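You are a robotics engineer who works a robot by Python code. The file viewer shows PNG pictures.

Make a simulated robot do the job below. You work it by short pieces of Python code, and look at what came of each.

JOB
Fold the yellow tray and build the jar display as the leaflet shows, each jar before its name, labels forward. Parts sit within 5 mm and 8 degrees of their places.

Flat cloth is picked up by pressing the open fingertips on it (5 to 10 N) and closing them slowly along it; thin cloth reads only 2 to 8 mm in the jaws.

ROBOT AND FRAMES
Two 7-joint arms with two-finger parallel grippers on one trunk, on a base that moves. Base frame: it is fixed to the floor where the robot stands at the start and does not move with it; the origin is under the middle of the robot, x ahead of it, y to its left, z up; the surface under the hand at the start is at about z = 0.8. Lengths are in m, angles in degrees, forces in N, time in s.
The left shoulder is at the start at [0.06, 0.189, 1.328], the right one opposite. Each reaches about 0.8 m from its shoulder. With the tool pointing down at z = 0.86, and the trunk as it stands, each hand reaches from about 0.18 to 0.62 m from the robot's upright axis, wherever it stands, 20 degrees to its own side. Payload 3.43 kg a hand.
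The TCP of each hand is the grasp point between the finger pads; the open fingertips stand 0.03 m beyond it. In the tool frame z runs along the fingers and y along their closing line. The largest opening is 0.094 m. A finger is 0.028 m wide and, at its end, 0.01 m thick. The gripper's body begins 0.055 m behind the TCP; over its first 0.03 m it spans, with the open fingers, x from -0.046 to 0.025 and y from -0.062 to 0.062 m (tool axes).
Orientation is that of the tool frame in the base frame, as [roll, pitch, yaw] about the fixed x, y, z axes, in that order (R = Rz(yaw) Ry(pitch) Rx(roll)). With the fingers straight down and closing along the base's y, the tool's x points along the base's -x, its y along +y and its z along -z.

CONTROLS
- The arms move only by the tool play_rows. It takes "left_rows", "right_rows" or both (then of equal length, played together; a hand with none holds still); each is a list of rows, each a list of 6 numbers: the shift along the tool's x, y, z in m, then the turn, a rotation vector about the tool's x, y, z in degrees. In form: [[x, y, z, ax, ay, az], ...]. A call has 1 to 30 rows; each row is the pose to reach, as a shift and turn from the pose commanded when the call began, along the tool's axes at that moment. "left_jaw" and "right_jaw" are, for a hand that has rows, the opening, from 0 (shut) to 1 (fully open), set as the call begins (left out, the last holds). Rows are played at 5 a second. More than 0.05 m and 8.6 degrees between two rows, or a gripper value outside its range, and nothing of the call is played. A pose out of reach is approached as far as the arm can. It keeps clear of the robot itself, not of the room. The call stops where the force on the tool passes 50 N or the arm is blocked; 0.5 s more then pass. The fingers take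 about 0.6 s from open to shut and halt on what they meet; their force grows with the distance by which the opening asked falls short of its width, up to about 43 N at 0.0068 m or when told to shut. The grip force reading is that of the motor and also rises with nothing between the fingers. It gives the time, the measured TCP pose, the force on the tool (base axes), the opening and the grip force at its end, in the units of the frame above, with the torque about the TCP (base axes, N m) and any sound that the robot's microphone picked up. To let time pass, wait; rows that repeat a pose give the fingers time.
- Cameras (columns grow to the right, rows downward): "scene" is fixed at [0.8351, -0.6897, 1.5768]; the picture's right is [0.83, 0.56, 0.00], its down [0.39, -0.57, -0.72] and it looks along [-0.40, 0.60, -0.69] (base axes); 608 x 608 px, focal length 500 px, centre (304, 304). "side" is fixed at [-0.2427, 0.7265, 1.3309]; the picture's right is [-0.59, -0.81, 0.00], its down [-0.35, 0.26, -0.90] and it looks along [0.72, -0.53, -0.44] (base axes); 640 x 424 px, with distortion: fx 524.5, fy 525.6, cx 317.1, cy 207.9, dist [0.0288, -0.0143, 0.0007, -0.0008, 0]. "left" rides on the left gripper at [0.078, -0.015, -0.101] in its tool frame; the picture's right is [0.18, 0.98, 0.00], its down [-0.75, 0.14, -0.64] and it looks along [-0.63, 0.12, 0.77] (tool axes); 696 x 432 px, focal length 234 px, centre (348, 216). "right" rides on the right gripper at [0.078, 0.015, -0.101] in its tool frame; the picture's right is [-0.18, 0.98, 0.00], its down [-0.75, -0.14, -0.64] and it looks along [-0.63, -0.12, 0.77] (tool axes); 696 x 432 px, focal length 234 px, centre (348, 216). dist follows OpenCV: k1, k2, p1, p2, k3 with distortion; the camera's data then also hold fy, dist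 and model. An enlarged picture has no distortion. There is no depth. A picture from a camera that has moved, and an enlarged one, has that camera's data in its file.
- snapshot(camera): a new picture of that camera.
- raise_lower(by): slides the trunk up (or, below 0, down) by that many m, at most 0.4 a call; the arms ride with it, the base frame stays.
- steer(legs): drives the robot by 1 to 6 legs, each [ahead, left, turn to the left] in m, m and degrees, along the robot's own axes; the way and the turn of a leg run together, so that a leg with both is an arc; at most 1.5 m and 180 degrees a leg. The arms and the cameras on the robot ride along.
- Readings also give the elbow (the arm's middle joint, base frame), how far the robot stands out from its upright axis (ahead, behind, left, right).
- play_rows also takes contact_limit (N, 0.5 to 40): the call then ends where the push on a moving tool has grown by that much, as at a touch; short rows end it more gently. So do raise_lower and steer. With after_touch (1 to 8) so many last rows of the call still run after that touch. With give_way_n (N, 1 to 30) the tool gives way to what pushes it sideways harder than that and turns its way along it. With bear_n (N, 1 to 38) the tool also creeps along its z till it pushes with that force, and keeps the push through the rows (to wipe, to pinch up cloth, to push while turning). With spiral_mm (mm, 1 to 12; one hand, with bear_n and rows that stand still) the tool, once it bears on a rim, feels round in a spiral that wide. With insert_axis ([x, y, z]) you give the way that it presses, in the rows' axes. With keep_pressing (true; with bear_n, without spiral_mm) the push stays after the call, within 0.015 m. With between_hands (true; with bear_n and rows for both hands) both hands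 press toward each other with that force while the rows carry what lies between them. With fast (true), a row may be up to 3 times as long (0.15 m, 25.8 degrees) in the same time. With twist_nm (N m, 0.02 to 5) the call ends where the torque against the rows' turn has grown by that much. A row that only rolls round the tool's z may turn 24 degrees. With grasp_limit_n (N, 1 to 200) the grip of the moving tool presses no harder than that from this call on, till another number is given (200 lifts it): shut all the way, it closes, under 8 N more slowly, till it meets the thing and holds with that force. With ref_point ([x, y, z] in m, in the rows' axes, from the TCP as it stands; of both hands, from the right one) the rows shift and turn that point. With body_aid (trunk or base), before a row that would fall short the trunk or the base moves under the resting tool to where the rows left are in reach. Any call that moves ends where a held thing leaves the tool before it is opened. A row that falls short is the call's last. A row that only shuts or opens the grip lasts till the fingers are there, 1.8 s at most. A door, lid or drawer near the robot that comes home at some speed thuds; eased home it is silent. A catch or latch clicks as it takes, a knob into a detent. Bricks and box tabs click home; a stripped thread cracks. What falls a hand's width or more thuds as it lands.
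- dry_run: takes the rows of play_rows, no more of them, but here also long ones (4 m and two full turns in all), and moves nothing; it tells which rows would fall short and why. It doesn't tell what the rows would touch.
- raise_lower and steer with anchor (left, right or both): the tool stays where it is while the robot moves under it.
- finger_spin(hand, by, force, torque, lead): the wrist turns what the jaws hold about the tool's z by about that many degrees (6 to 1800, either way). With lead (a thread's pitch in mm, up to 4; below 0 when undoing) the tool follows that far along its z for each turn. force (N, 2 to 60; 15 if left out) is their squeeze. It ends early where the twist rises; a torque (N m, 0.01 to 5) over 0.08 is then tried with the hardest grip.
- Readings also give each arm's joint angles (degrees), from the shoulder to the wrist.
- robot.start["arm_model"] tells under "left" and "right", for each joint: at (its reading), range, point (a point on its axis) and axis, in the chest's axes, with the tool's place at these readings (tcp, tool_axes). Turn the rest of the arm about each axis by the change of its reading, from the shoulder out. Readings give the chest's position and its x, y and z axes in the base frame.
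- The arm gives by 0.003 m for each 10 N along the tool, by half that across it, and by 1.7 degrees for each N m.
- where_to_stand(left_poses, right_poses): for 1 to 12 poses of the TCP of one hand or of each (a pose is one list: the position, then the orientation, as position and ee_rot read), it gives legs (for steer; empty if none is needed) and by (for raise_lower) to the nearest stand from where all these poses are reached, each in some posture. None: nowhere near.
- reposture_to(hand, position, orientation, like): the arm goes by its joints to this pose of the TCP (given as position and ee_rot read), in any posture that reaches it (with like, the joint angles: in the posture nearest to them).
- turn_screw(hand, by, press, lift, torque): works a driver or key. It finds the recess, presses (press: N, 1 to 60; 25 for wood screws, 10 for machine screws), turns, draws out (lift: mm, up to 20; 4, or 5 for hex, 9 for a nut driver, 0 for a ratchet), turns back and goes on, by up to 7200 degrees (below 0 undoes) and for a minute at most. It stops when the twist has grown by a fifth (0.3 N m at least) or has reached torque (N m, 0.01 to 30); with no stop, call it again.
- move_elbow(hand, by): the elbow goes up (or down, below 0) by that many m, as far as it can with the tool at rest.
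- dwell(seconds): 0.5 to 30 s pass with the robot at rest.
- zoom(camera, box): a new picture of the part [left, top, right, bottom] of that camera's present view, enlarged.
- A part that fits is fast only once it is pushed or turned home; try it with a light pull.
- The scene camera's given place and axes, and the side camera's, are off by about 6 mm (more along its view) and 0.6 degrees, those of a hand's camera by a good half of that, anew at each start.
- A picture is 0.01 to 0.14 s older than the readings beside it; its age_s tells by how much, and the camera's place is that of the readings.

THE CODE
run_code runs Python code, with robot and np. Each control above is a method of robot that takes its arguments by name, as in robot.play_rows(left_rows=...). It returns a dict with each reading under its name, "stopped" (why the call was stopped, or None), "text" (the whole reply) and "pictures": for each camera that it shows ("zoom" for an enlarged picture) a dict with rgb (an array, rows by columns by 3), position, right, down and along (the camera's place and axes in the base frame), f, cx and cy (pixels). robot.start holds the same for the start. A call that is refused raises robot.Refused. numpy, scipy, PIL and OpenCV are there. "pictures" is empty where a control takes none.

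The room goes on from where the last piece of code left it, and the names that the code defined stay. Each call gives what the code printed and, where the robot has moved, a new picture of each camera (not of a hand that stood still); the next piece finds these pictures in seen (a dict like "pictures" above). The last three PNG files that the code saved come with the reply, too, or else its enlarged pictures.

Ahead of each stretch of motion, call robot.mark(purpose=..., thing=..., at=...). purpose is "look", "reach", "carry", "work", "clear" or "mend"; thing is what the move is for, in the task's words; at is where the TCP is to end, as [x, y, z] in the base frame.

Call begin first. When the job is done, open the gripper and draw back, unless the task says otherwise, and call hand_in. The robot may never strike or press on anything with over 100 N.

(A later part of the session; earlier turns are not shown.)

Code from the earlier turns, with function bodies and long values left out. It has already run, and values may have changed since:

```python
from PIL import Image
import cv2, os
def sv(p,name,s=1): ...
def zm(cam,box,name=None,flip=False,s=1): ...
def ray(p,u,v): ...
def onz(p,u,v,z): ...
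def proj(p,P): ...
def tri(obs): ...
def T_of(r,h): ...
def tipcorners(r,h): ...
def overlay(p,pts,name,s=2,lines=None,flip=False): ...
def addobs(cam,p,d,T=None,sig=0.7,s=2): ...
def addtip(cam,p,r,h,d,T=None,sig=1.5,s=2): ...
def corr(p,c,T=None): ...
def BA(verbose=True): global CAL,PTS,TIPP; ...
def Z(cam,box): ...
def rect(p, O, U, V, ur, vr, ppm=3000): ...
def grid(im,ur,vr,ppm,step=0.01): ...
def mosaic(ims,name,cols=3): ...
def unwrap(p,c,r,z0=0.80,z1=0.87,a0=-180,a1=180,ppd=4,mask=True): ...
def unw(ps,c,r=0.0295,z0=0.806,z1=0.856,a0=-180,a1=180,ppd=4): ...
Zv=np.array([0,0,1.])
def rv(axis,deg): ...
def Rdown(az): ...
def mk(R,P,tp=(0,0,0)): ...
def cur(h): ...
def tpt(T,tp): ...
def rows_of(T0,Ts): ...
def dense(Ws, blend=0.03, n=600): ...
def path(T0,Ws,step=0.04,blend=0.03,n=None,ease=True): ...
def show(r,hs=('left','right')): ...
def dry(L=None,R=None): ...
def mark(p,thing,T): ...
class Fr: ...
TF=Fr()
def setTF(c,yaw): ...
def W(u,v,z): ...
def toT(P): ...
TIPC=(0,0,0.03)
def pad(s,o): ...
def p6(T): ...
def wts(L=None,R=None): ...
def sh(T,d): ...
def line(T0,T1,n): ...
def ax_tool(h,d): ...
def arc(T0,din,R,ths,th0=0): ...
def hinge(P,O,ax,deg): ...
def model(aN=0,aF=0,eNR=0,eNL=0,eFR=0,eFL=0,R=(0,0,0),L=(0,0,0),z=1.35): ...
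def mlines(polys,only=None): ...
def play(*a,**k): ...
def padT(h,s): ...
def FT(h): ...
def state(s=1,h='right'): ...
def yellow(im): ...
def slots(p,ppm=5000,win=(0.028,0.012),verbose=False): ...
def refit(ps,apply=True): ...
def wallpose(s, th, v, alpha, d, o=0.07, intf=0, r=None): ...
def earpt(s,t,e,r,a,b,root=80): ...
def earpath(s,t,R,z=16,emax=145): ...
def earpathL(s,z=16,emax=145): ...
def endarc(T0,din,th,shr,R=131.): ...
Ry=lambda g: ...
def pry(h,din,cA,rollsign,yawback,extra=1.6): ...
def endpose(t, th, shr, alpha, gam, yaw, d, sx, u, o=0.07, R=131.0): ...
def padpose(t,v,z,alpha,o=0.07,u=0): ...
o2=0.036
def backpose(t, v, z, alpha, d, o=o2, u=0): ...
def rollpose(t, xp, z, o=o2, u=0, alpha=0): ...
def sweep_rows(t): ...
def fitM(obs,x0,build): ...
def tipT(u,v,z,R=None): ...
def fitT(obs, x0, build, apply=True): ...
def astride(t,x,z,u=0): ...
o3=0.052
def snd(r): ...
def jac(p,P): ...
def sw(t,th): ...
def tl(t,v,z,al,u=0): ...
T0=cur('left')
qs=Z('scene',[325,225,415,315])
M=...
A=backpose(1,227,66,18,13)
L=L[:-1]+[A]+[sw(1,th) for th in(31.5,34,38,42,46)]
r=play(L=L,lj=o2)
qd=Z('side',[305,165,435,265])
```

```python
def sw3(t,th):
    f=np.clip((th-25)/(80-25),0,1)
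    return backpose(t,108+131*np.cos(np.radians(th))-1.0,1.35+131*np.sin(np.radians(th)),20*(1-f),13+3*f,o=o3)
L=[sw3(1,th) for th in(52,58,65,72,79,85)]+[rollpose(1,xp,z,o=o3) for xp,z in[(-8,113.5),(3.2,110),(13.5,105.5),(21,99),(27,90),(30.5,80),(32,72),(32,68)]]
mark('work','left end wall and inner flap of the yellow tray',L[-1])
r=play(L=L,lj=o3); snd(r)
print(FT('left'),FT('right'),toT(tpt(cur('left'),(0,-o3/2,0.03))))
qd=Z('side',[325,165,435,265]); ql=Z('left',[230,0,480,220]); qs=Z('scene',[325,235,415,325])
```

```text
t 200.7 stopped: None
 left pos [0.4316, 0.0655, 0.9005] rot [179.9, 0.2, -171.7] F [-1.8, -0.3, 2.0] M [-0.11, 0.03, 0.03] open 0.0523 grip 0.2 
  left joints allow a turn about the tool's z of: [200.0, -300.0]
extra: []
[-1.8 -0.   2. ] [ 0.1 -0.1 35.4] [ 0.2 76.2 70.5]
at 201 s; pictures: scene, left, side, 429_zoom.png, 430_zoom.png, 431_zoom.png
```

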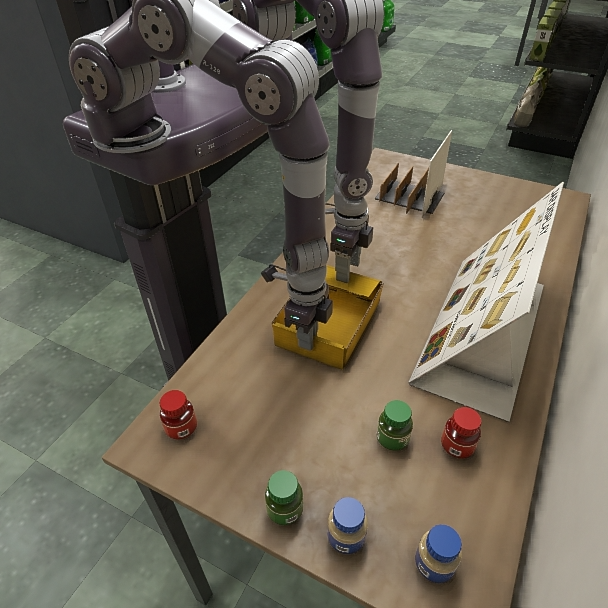

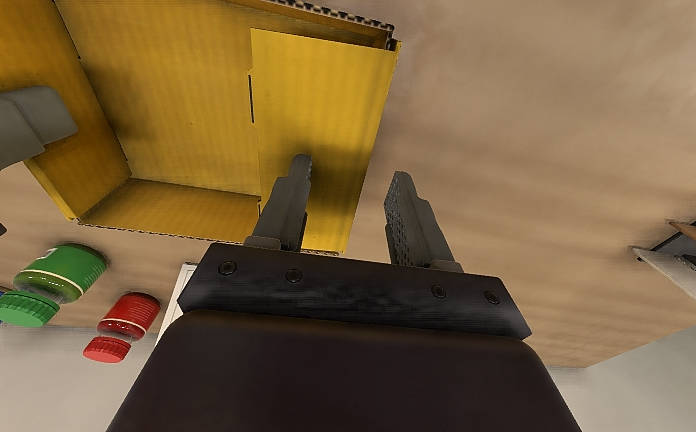

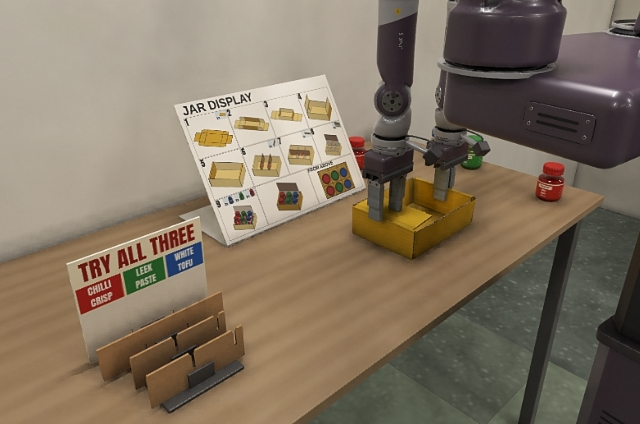

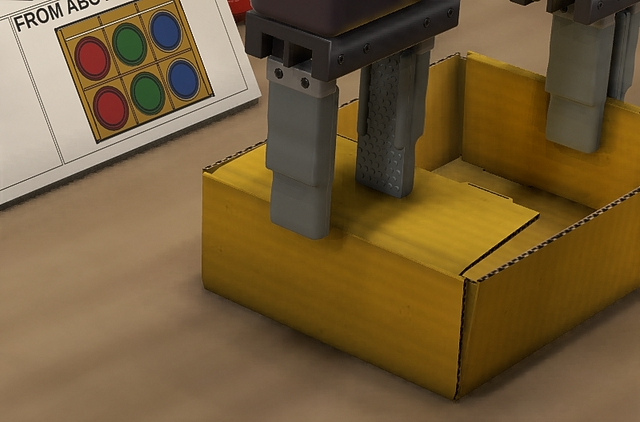

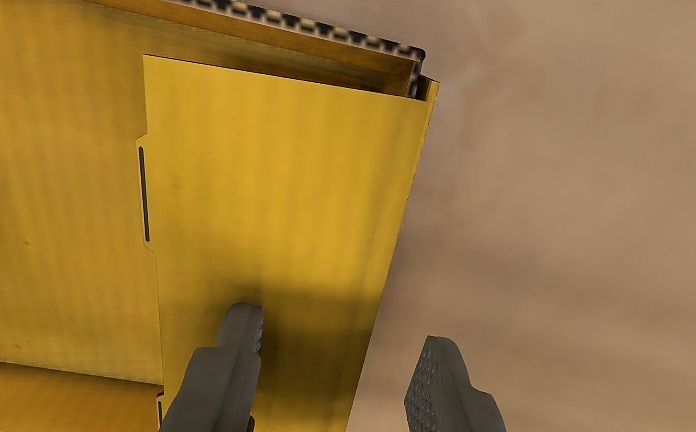

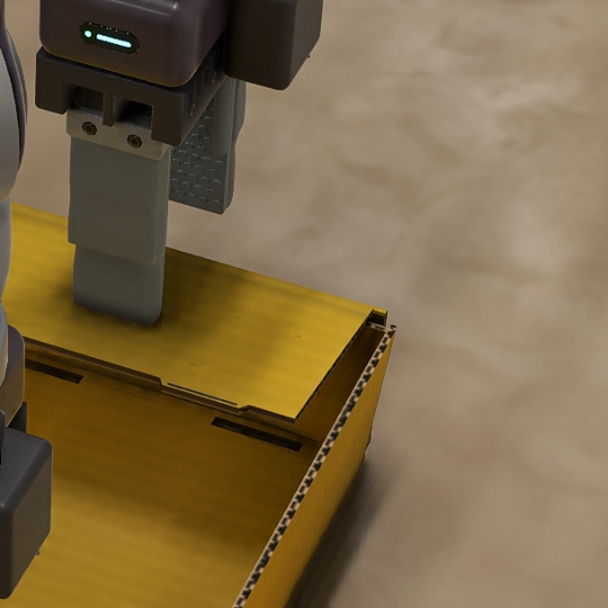

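```python
L=[rollpose(1,xp,z,o=o3,alpha=a) for xp,z,a in[(32,65,0),(31.5,56,0),(30.5,46,0),(29,36,0),(27,28,-2),(25.5,21,-4.5),(24.5,17,-6)]]
mark('work','left inner flap of the yellow tray',L[-1])
r=play(L=L,contact_limit=20); snd(r)
print(FT('left'),FT('right'),toT(tpt(cur('left'),(0,-o3/2,0.03))))
qd=Z('side',[325,165,435,265]); ql=Z('left',[230,0,480,220]); qs=Z('scene',[325,235,415,325])
```

```text
t 203.3 stopped: None
 left pos [0.4319, 0.0684, 0.8479] rot [174.0, 0.1, -171.6] F [1.0, -1.9, 2.0] M [-0.09, -0.11, 0.04] open 0.0525 grip 1.1 
  left joints allow a turn about the tool's z of: [140.0, -300.0]
extra: []
[ 0.7 -2.   2. ] [-0.6 -0.2 37. ] [ 1.  82.3 15.3]
at 203 s; pictures: scene, left, side, 434_zoom.png, 435_zoom.png, 436_zoom.png
```

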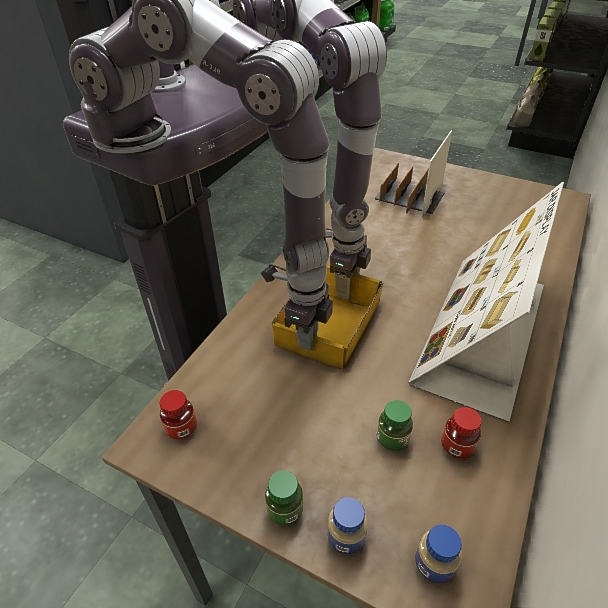

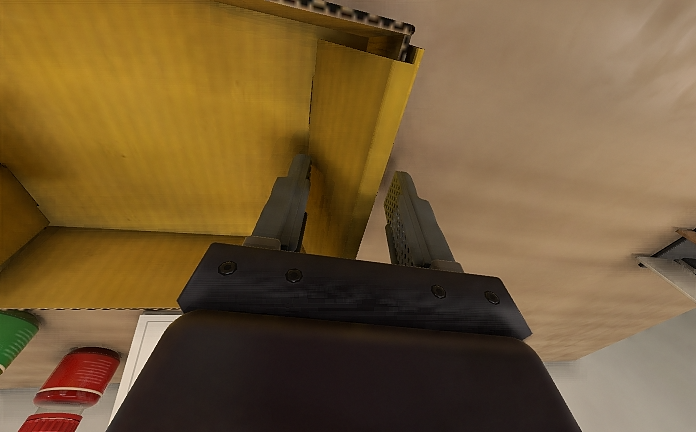

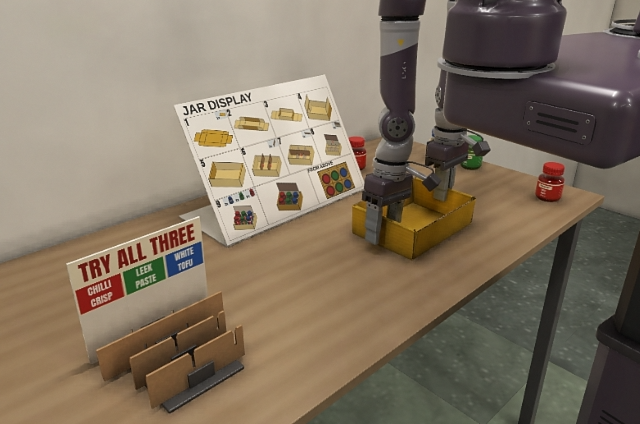

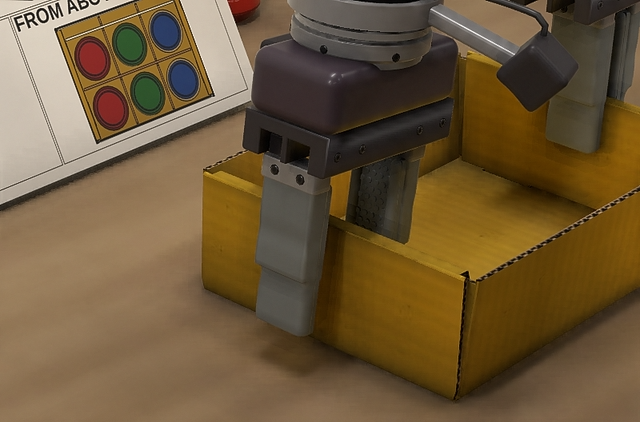

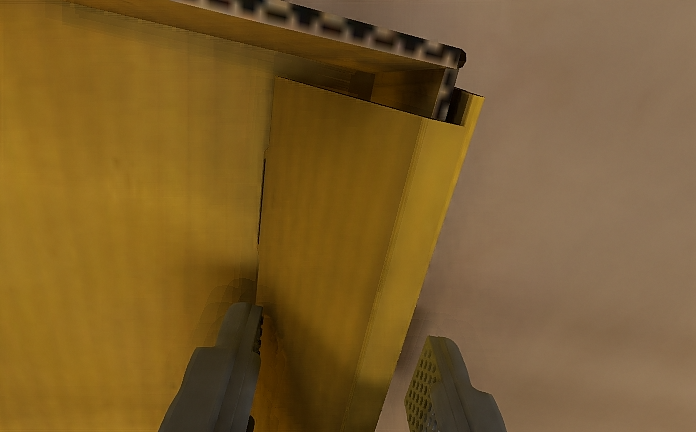

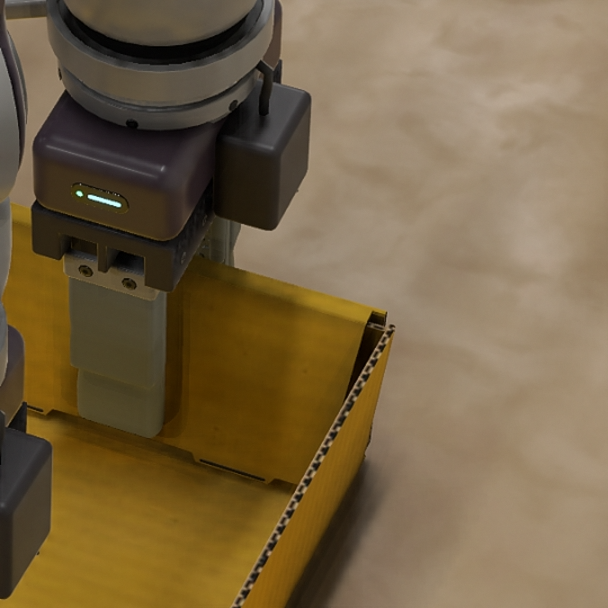

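```python
T0=cur('left')
r=play(L=[T0],lj=0.0,grasp_limit_n=25); snd(r)
print(FT('left'),FT('right'),toT(tpt(cur('left'),TIPC)))
qs=Z('scene',[345,290,381,326]); ql=Z('left',[300,20,440,170])
```

```text
t 205.9 stopped: None
 left pos [0.4327, 0.0698, 0.8495] rot [174.8, -0.2, -171.7] F [-4.8, 5.1, 4.1] M [-0.66, -0.06, -0.02] open 0.0142 grip 24.9 
  left joints allow a turn about the tool's z of: [140.0, -300.0]
extra: []
[-4.   5.7  4.1] [ 0.8 -1.9 33.8] [  1.8 109.   19.6]
at 206 s; pictures: scene, left, side, 439_zoom.png, 440_zoom.png
```

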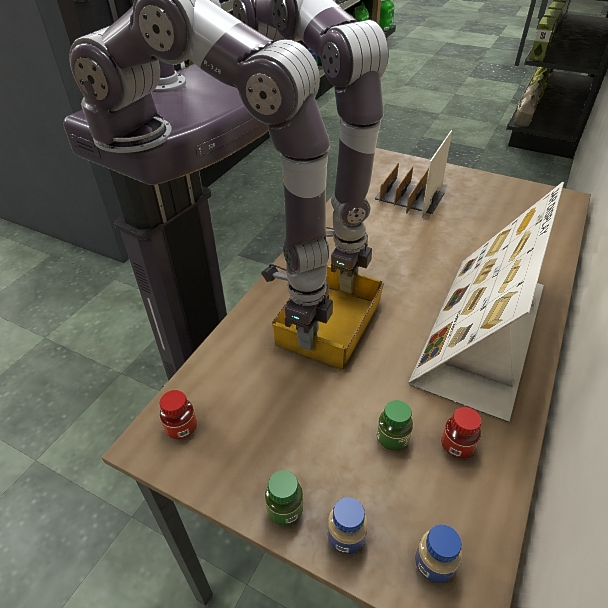

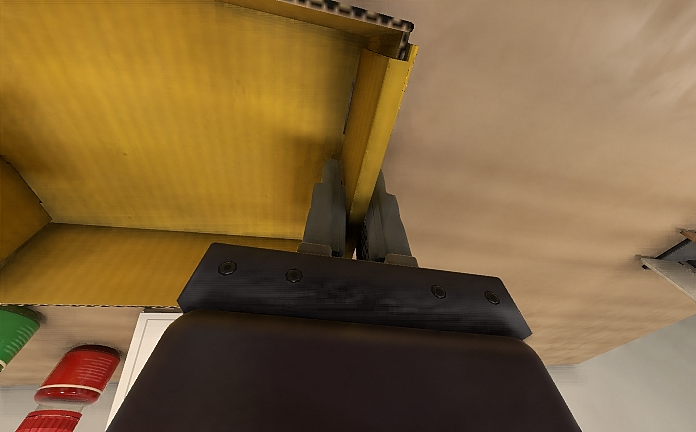

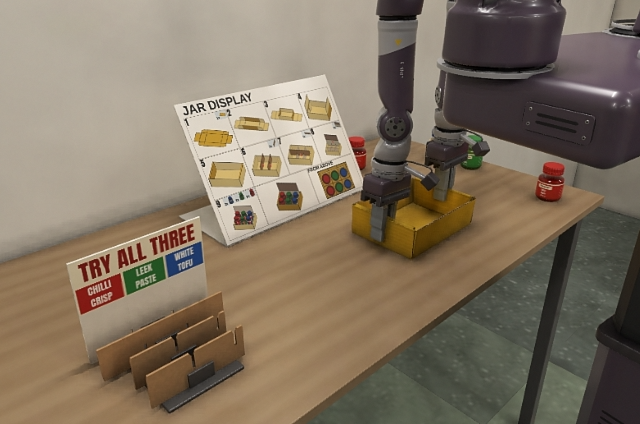

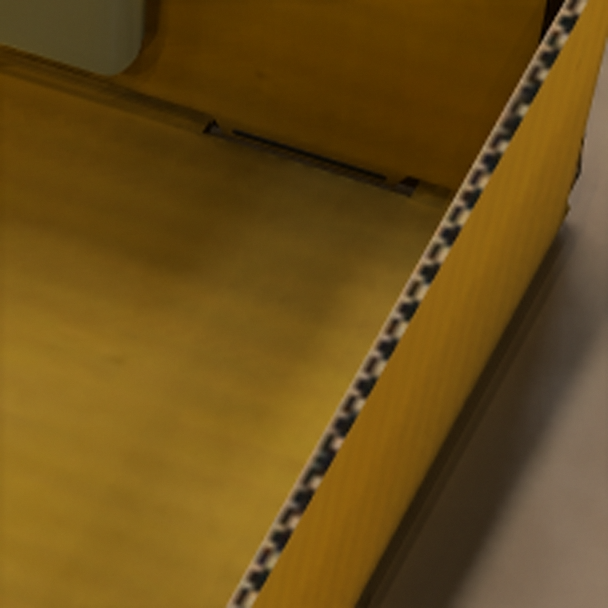

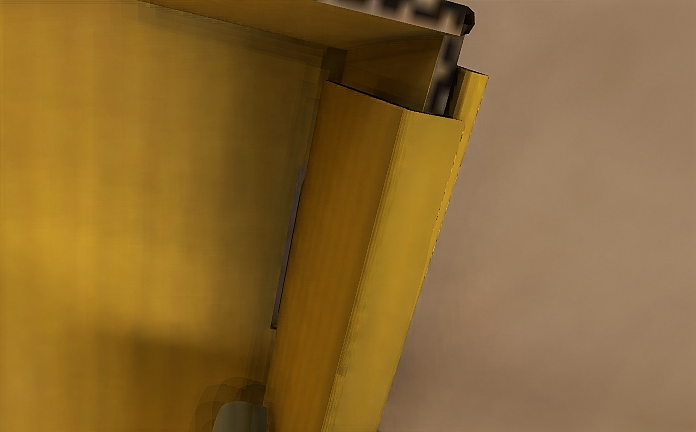

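```python
T0=cur('left')
L=[sh(T0,-Zv*d/1000) for d in(1.5,3.5,5.5,7)]
mark('work','left inner flap tabs into the base slots',L[-1])
r=play(L=L,lj=0.0,grasp_limit_n=9); snd(r)
print(FT('left'),FT('right'),toT(tpt(cur('left'),TIPC)))
qs=Z('scene',[345,290,381,326]); ql=Z('left',[300,20,440,170])
```

```text
t 207.3 stopped: None
 left pos [0.4323, 0.0716, 0.8445] rot [174.4, 0.1, -171.8] F [3.0, 4.2, 12.6] M [-0.36, 0.05, -0.05] open 0.0157 grip 8.9 
  left joints allow a turn about the tool's z of: [140.0, -300.0] | heard: click, click
extra: ['heard: click, click']
[ 3.6  3.7 12.6] [-1.3  0.3 36.3] [  1.8 111.   14.6]
at 207 s; pictures: scene, left, side, 443_zoom.png, 444_zoom.png
```

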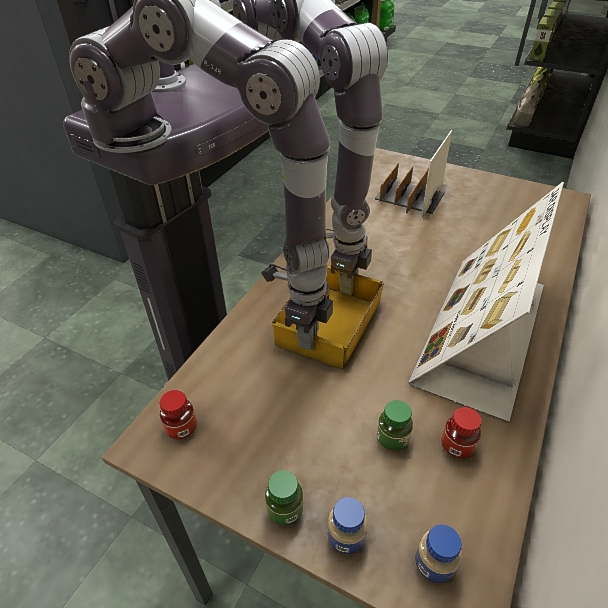

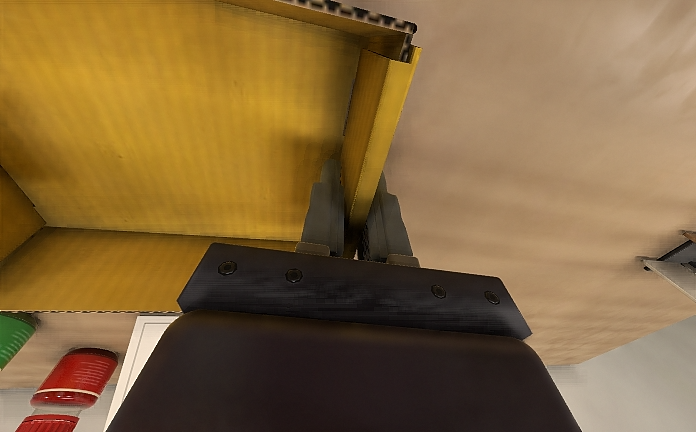

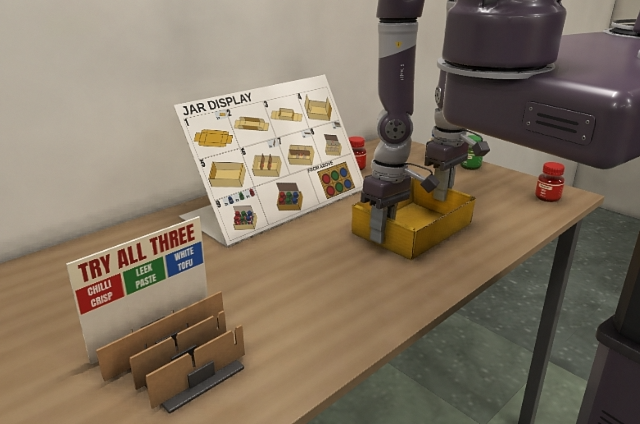

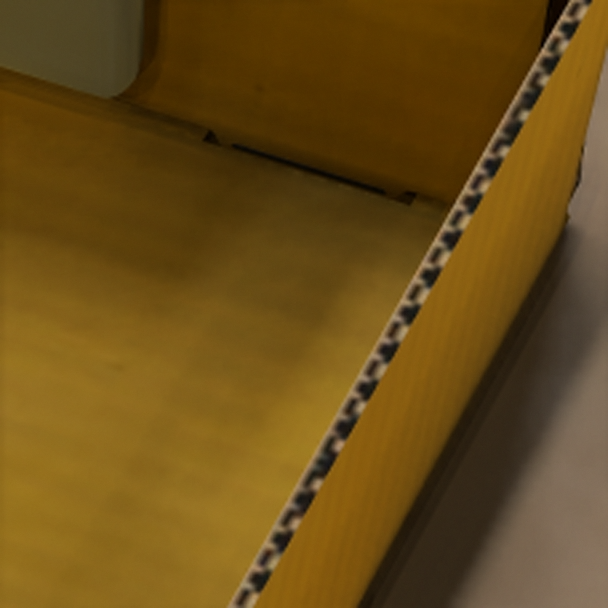

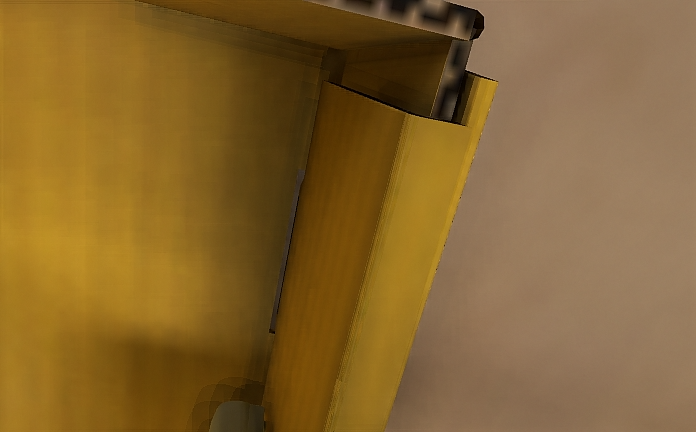

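```python
T0=cur('left'); off=Zv*0.0038+(3.6*TF.U+3.7*TF.V)/1500
L=[sh(T0,off)]+[sh(T,off) for T in line(T0,astride(1,2.0,45,u=1),4)]
mark('work','left inner flap tabs into the base slots',astride(1,2.0,40))
r=play(L=L,lj=0.027); snd(r)
print(FT('left'),FT('right'),toT(tpt(cur('left'),TIPC)))
qs=Z('scene',[345,290,381,326]); ql=Z('left',[300,20,440,170]); qa=Z('side',[418,192,442,216])
```

```text
t 208.7 stopped: None
 left pos [0.4316, 0.069, 0.8743] rot [179.3, -0.1, -171.3] F [0.5, -0.5, 0.3] M [0.02, 0.0, 0.03] open 0.0272 grip 0.0 
  left joints allow a turn about the tool's z of: [200.0, -300.0]
extra: []
[ 0.4 -0.6  0.3] [-0.5 -0.6 36.3] [  0.6 106.   44.3]
at 209 s; pictures: scene, left, side, 447_zoom.png, 448_zoom.png, 449_zoom.png
```

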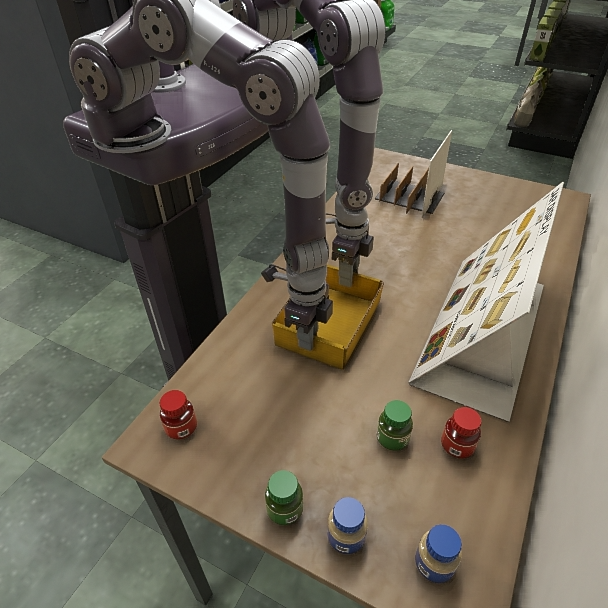

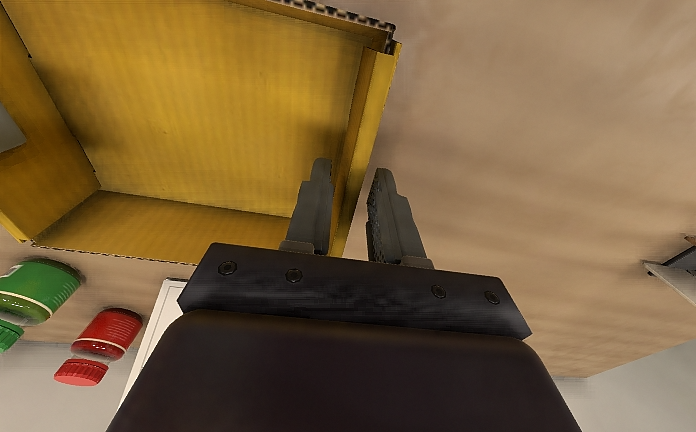

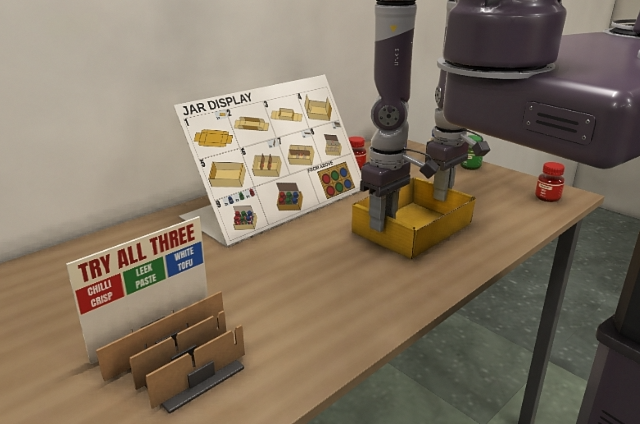

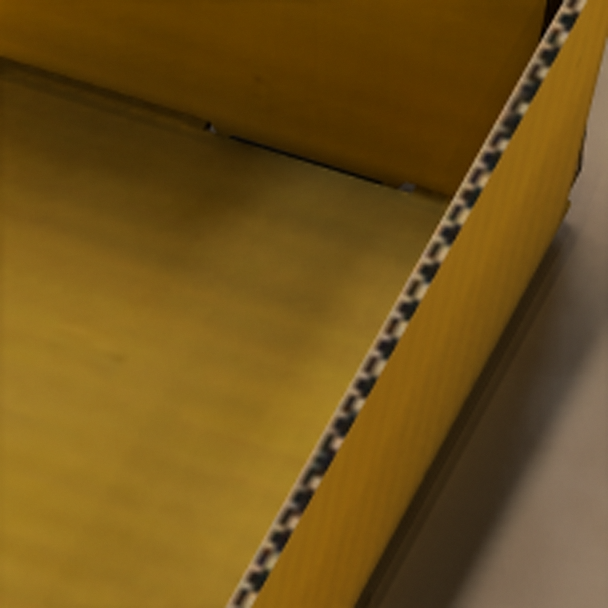

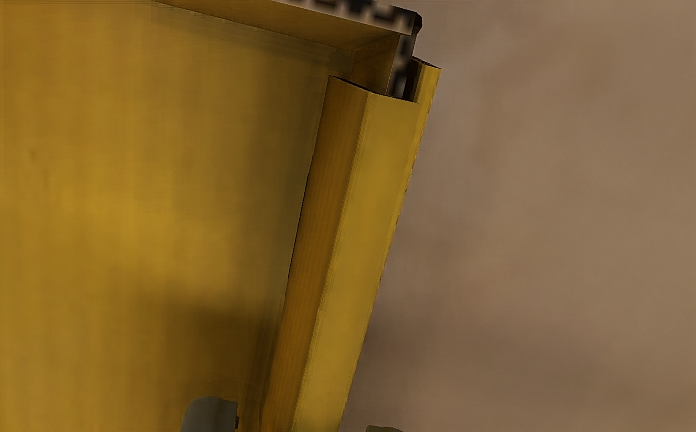

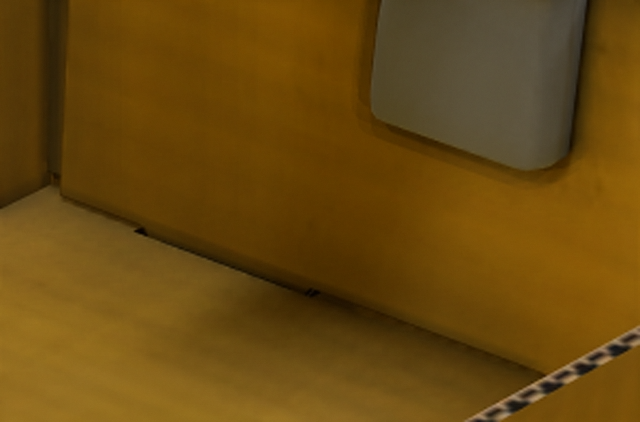

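```python
T0=cur('left')
r=play(L=[T0],lj=0.0,grasp_limit_n=9); snd(r)
r=play(L=[cur('left')]*8,bear_n=36); snd(r)
print(FT('left'),FT('right'),toT(tpt(cur('left'),TIPC)))
qs=Z('scene',[345,290,381,326]); ql=Z('left',[300,20,440,170])
```

```text
t 210.2 stopped: None
 left pos [0.4315, 0.0687, 0.8742] rot [179.6, 0.0, -171.5] F [-1.0, -2.7, -0.3] M [0.03, 0.07, -0.06] open 0.0089 grip 23.7 
  left joints allow a turn about the tool's z of: [200.0, -300.0]
extra: []
t 212.0 stopped: None
 left pos [0.4321, 0.07, 0.871] rot [179.6, 0.4, -171.6] F [0.0, 1.7, 35.5] M [0.07, 0.08, -0.16] open 0.0087 grip 24.0 
  left joints allow a turn about the tool's z of: [200.0, -300.0]
extra: []
[ 0.2  1.7 35.5] [ 3.4  1.1 37.8] [  1.6 106.8  41. ]
at 212 s; pictures: scene, left, side, 453_zoom.png, 454_zoom.png
```

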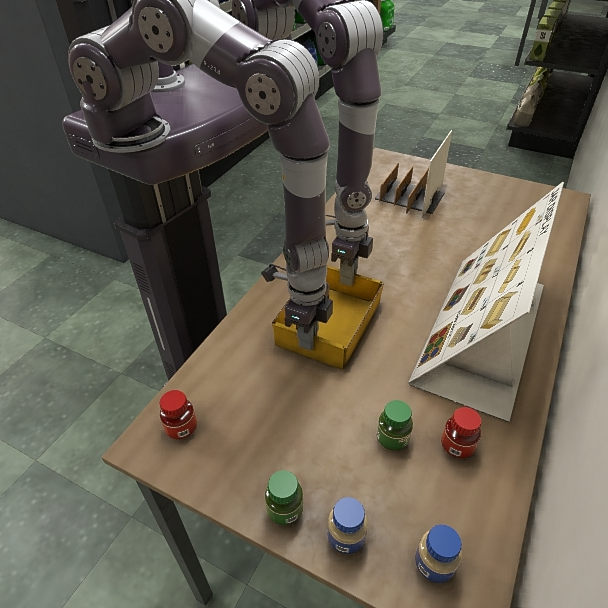

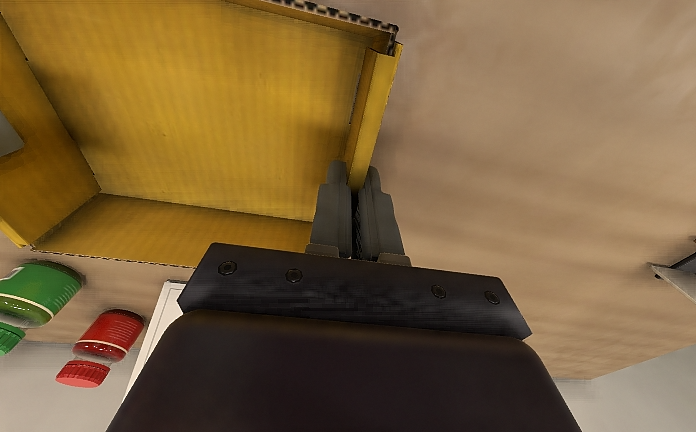

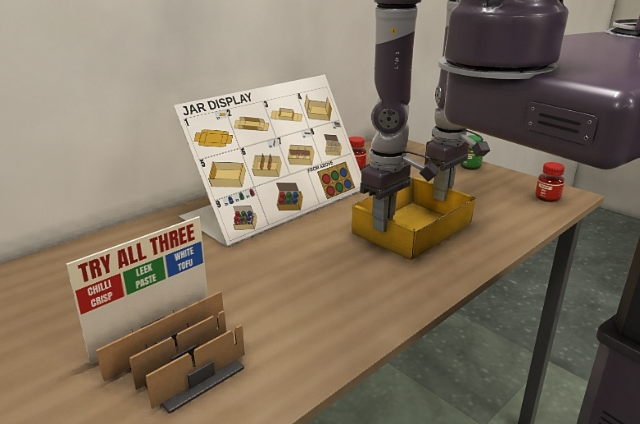

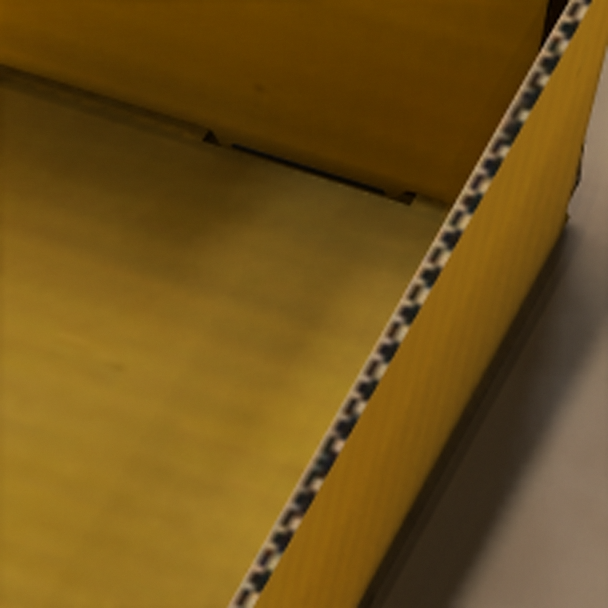

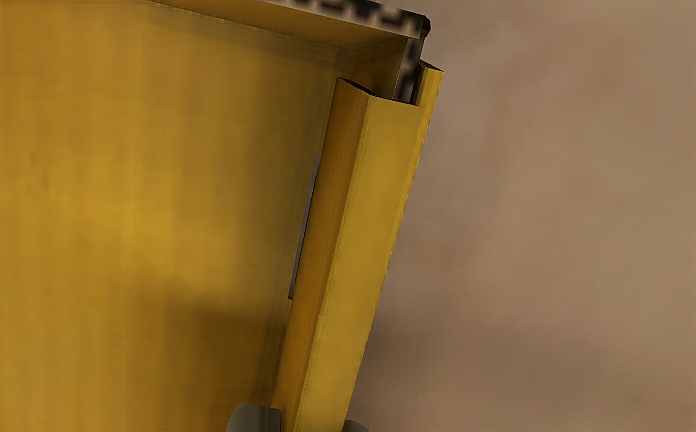

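```python
q1=Z('side',[240,125,350,198]); q2=Z('side',[60,200,260,420]); q3=Z('side',[210,160,370,250])
Image.fromarray(q1['rgb']).resize((1280,844),Image.LANCZOS).save('a.png');Image.fromarray(q3['rgb']).resize((1280,844),Image.LANCZOS).save('b.png')
q2=Z('side',[85,275,260,415]);Image.fromarray(q2['rgb']).resize((1280,844),Image.LANCZOS).save('c.png')
print({k:np.round(v,4) for k,v in PTS.items()})
```

```text
{'bFL': array([0.5122, 0.0849, 0.8024]), 'bFR': array([ 0.5339, -0.1276,  0.8024]), 'bNL': array([0.356 , 0.0694, 0.8026]), 'bNR': array([ 0.378 , -0.1437,  0.8028]), 'fLF': array([0.4902, 0.2159, 0.8025]), 'fLN': array([0.3501, 0.2016, 0.8029]), 'fRF': array([ 0.5394, -0.2592,  0.8023]), 'fRN': array([ 0.3991, -0.2741,  0.8022]), 'hL': array([0.42  , 0.6417, 0.976 ]), 'hR': array([0.4435, 0.4468, 0.9759]), 'lL': array([0.3778, 0.6364, 0.8607]), 'lR': array([0.402 , 0.4419, 0.8597]), 's1L': array([0.2923, 0.6005, 0.8604]), 's1R': array([0.3093, 0.4569, 0.8603]), 's2L': array([0.3368, 0.6059, 0.8602]), 's2R': array([0.3541, 0.4621, 0.8603]), 'sLF': array([0.4745, 0.076 , 0.8028]), 'sLN': array([0.3941, 0.0677, 0.8027]), 'sRF': array([ 0.4952, -0.1265,  0.8027]), 'sRN': array([ 0.4149, -0.1346,  0.8026]), 'wFL': array([0.5724, 0.0901, 0.8019]), 'wFR': array([ 0.5939, -0.1202,  0.8021]), 'wNL': array([0.296 , 0.0617, 0.802 ]), 'wNR': array([ 0.3175, -0.1487,  0.8017])}
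at 212 s; pictures: a.png, b.png, c.png
```

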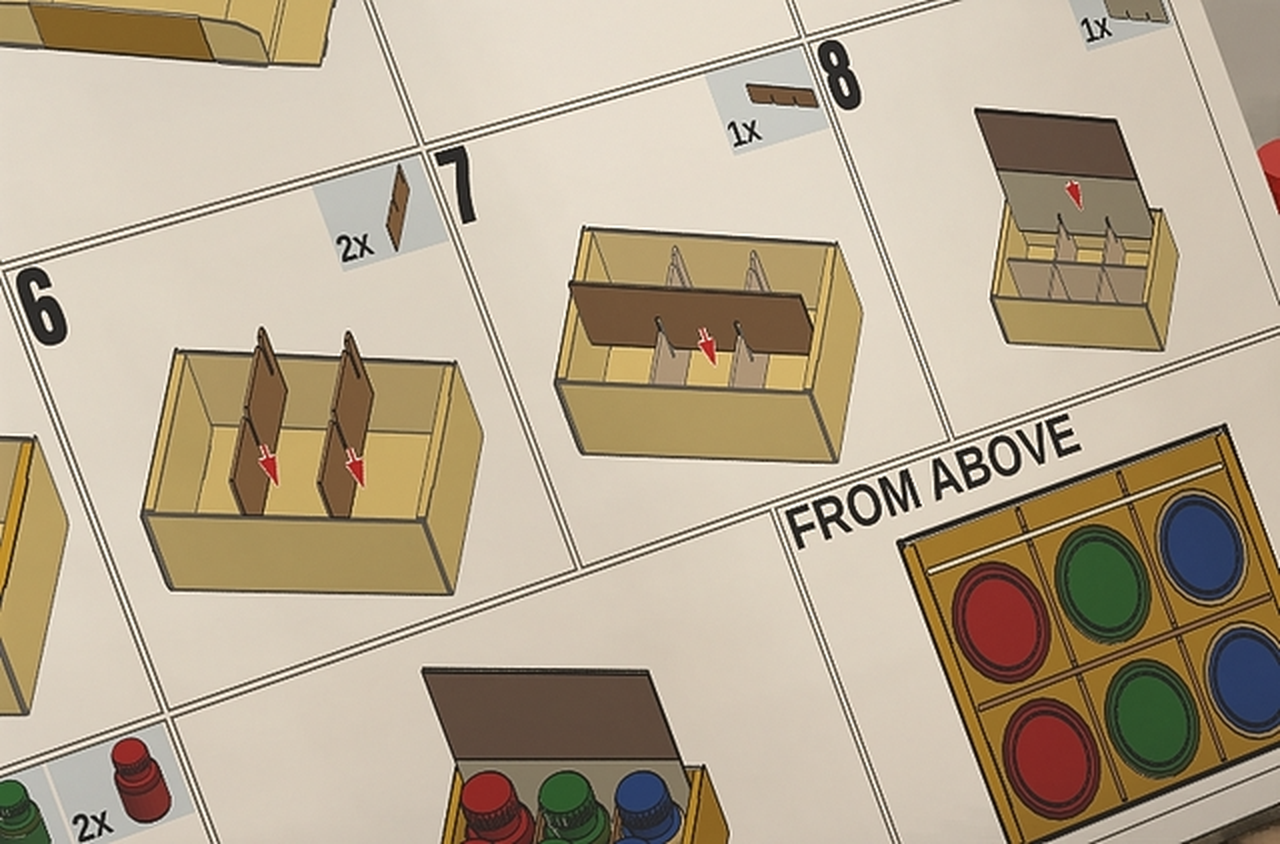

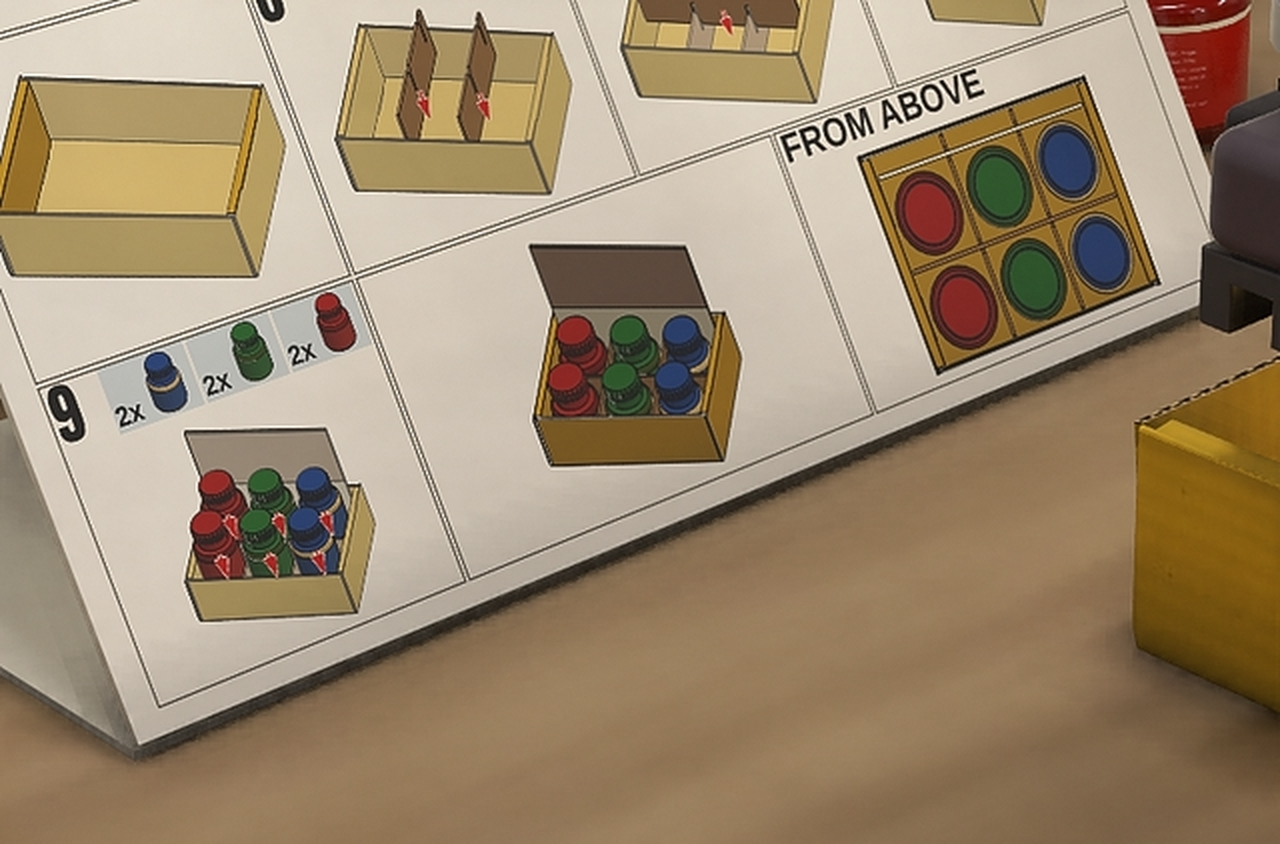

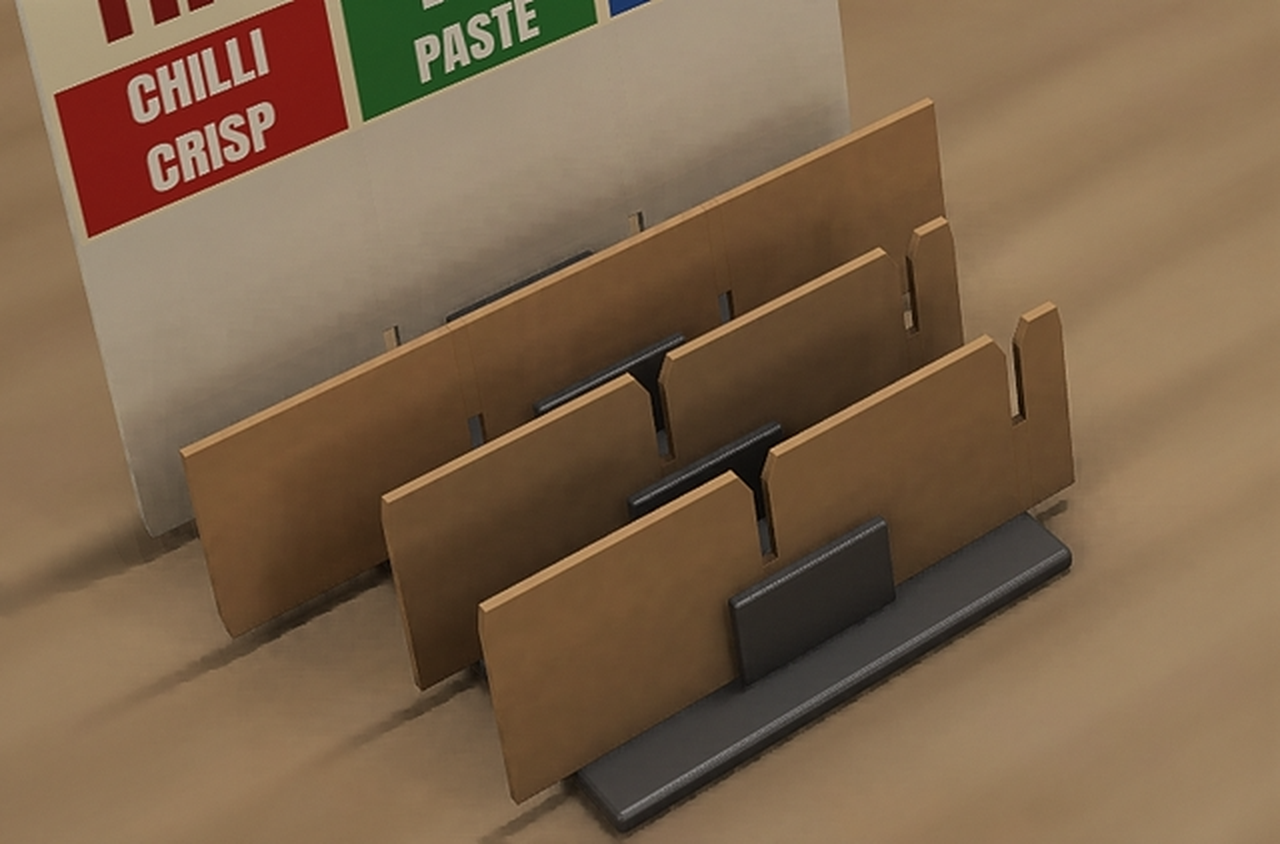

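```python
qk=Z('side',[135,315,255,415]); qk2=Z('side',[85,285,235,385])
def plate(nm):
    a,b=PTS[nm+'L'],PTS[nm+'R']; c=(a+b)/2; d=(b-a); d[2]=0; L=np.linalg.norm(d); d/=L
    n=np.cross(Zv,d) # d from +y end to -y end; n = +x
    return c,d,n,L
for nm in('s1','s2','l','h'):
    c,d,n,L=plate(nm); print(nm,c.round(4),np.degrees(np.arctan2(n[1],n[0])).round(2),L.round(4))
def rimg(p,nm,ur,vr,ppm=7000,off=-0.0015):
    c,d,n,L=plate(nm); o=c+n*off; o[2]=0.8
    im=rect(p,o,d,Zv,ur,vr,ppm).copy()
    for x in np.arange(np.ceil(ur[0]*100),ur[1]*100+.01):
        X=int((x/100-ur[0])*ppm); cv2.line(im,(X,0),(X,8),(255,255,255),1); cv2.putText(im,str(int(x*10)),(X-8,20),0,0.4,(0,255,255),1)
    for z in np.arange(np.ceil(vr[0]*100),vr[1]*100+.01):
        Y=int((vr[1]-z/100)*ppm); cv2.line(im,(0,Y),(8,Y),(255,255,255),1); cv2.putText(im,str(int(z*10)),(10,Y+4),0,0.4,(0,255,255),1)
    return im
Image.fromarray(rimg(qk,'s1',(-0.085,0.085),(0,0.07))).save('a.png')
Image.fromarray(rimg(qk2,'l',(-0.11,0.11),(0,0.07),6000)).save('b.png')
Image.fromarray(rimg(qk2,'h',(-0.11,0.11),(0,0.07),6000)).save('c.png')
```

```text
s1 [0.3008 0.5287 0.8604] 6.78 0.1446
s2 [0.3455 0.534  0.8603] 6.85 0.1449
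l [0.3899 0.5392 0.8602] 7.07 0.1961
h [0.4317 0.5442 0.976 ] 6.88 0.1963
at 212 s; pictures: a.png, b.png, c.png
```

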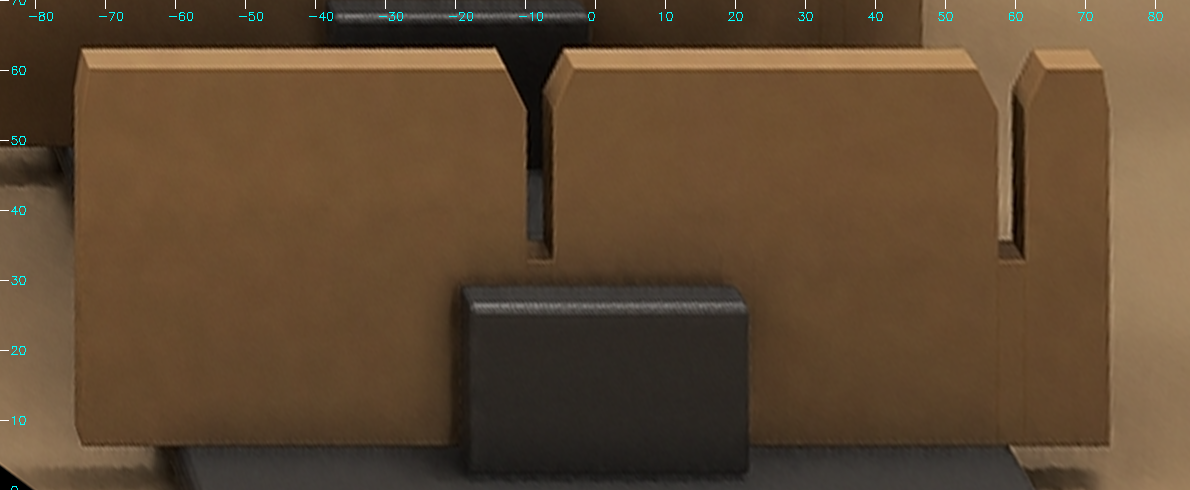

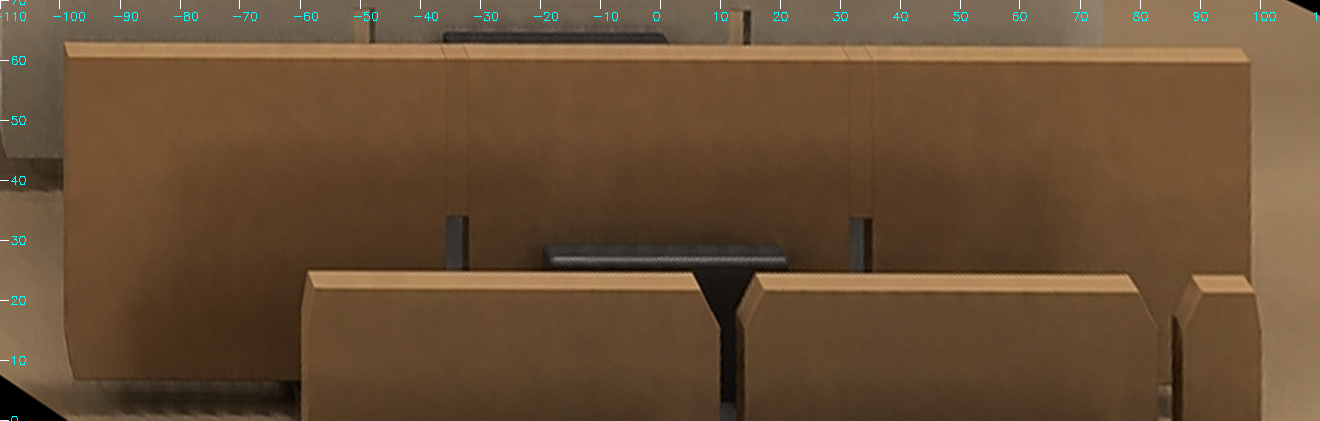

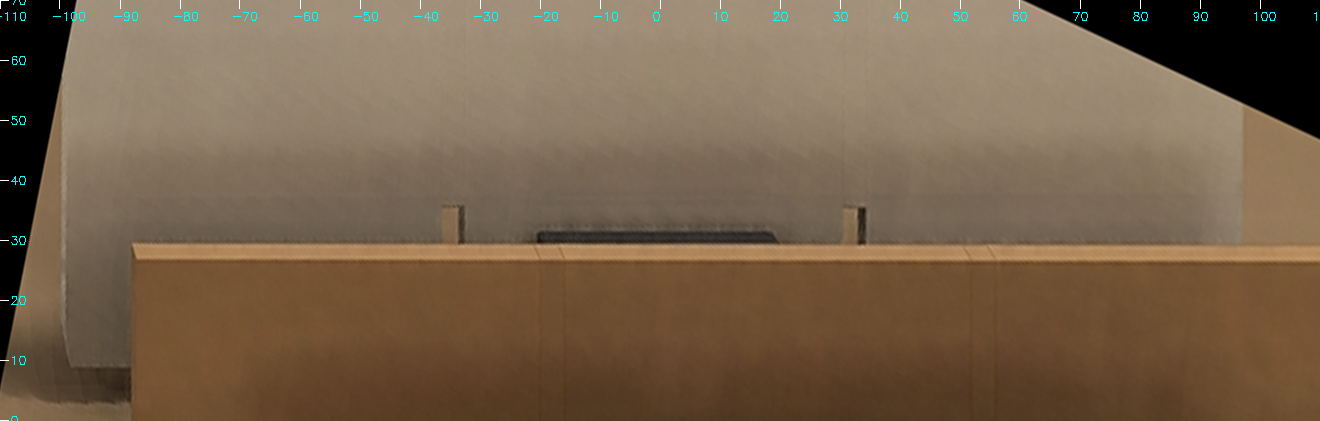

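```python
pl=corr(robot.snapshot(camera='left')['pictures']['left'],CAL['left'])
Tl=cur('left'); Ti=np.linalg.inv(Tl)
def toTool(P,T=None): T=Tl if T is None else T; return ((np.linalg.inv(T)@np.r_[P,1])[:3]*1000).round(1)
for uv in[(213,243),(499,277),(178,303),(532,337),(186,312),(525,340)]:
    o,d=ray(pl,*uv); o=(Ti@np.r_[o,1])[:3]; d=Ti[:3,:3]@d
    print(uv,[( (o+d*(z-o[2])/d[2])*1000).round(1).tolist() for z in(-0.055,-0.065,-0.075)])
qd=Z('side',[340,110,460,240]); qs=Z('scene',[305,195,385,295])
def box(x0,x1,y0,y1,z0,z1):
    P=[tpt(Tl,np.array([x,y,z])/1000) for x in(x0,x1) for y in(y0,y1) for z in(z0,z1)]
    return [(P[i],P[j]) for i in range(8) for j in range(i) if bin(i^j).count('1')==1]
ls=box(-22,22,-45,45,-55,-70)
overlay(qd,None,'a.png',s=2,lines=ls); overlay(qs,None,'b.png',s=1.6,lines=ls)
```

```text
(213, 243) [[25.8, -44.4, -55.0], [37.8, -38.2, -65.0], [49.7, -32.0, -75.0]]
(499, 277) [[26.2, 45.9, -55.0], [38.1, 32.6, -65.0], [49.9, 19.3, -75.0]]
(178, 303) [[-11.0, -63.2, -55.0], [8.9, -52.9, -65.0], [28.8, -42.6, -75.0]]
(532, 337) [[-12.8, 88.2, -55.0], [7.5, 65.8, -65.0], [27.8, 43.4, -75.0]]
(186, 312) [[-17.6, -61.9, -55.0], [3.7, -51.9, -65.0], [25.1, -41.9, -75.0]]
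(525, 340) [[-16.3, 87.2, -55.0], [4.8, 65.0, -65.0], [25.8, 42.8, -75.0]]
at 212 s; pictures: a.png, b.png
```

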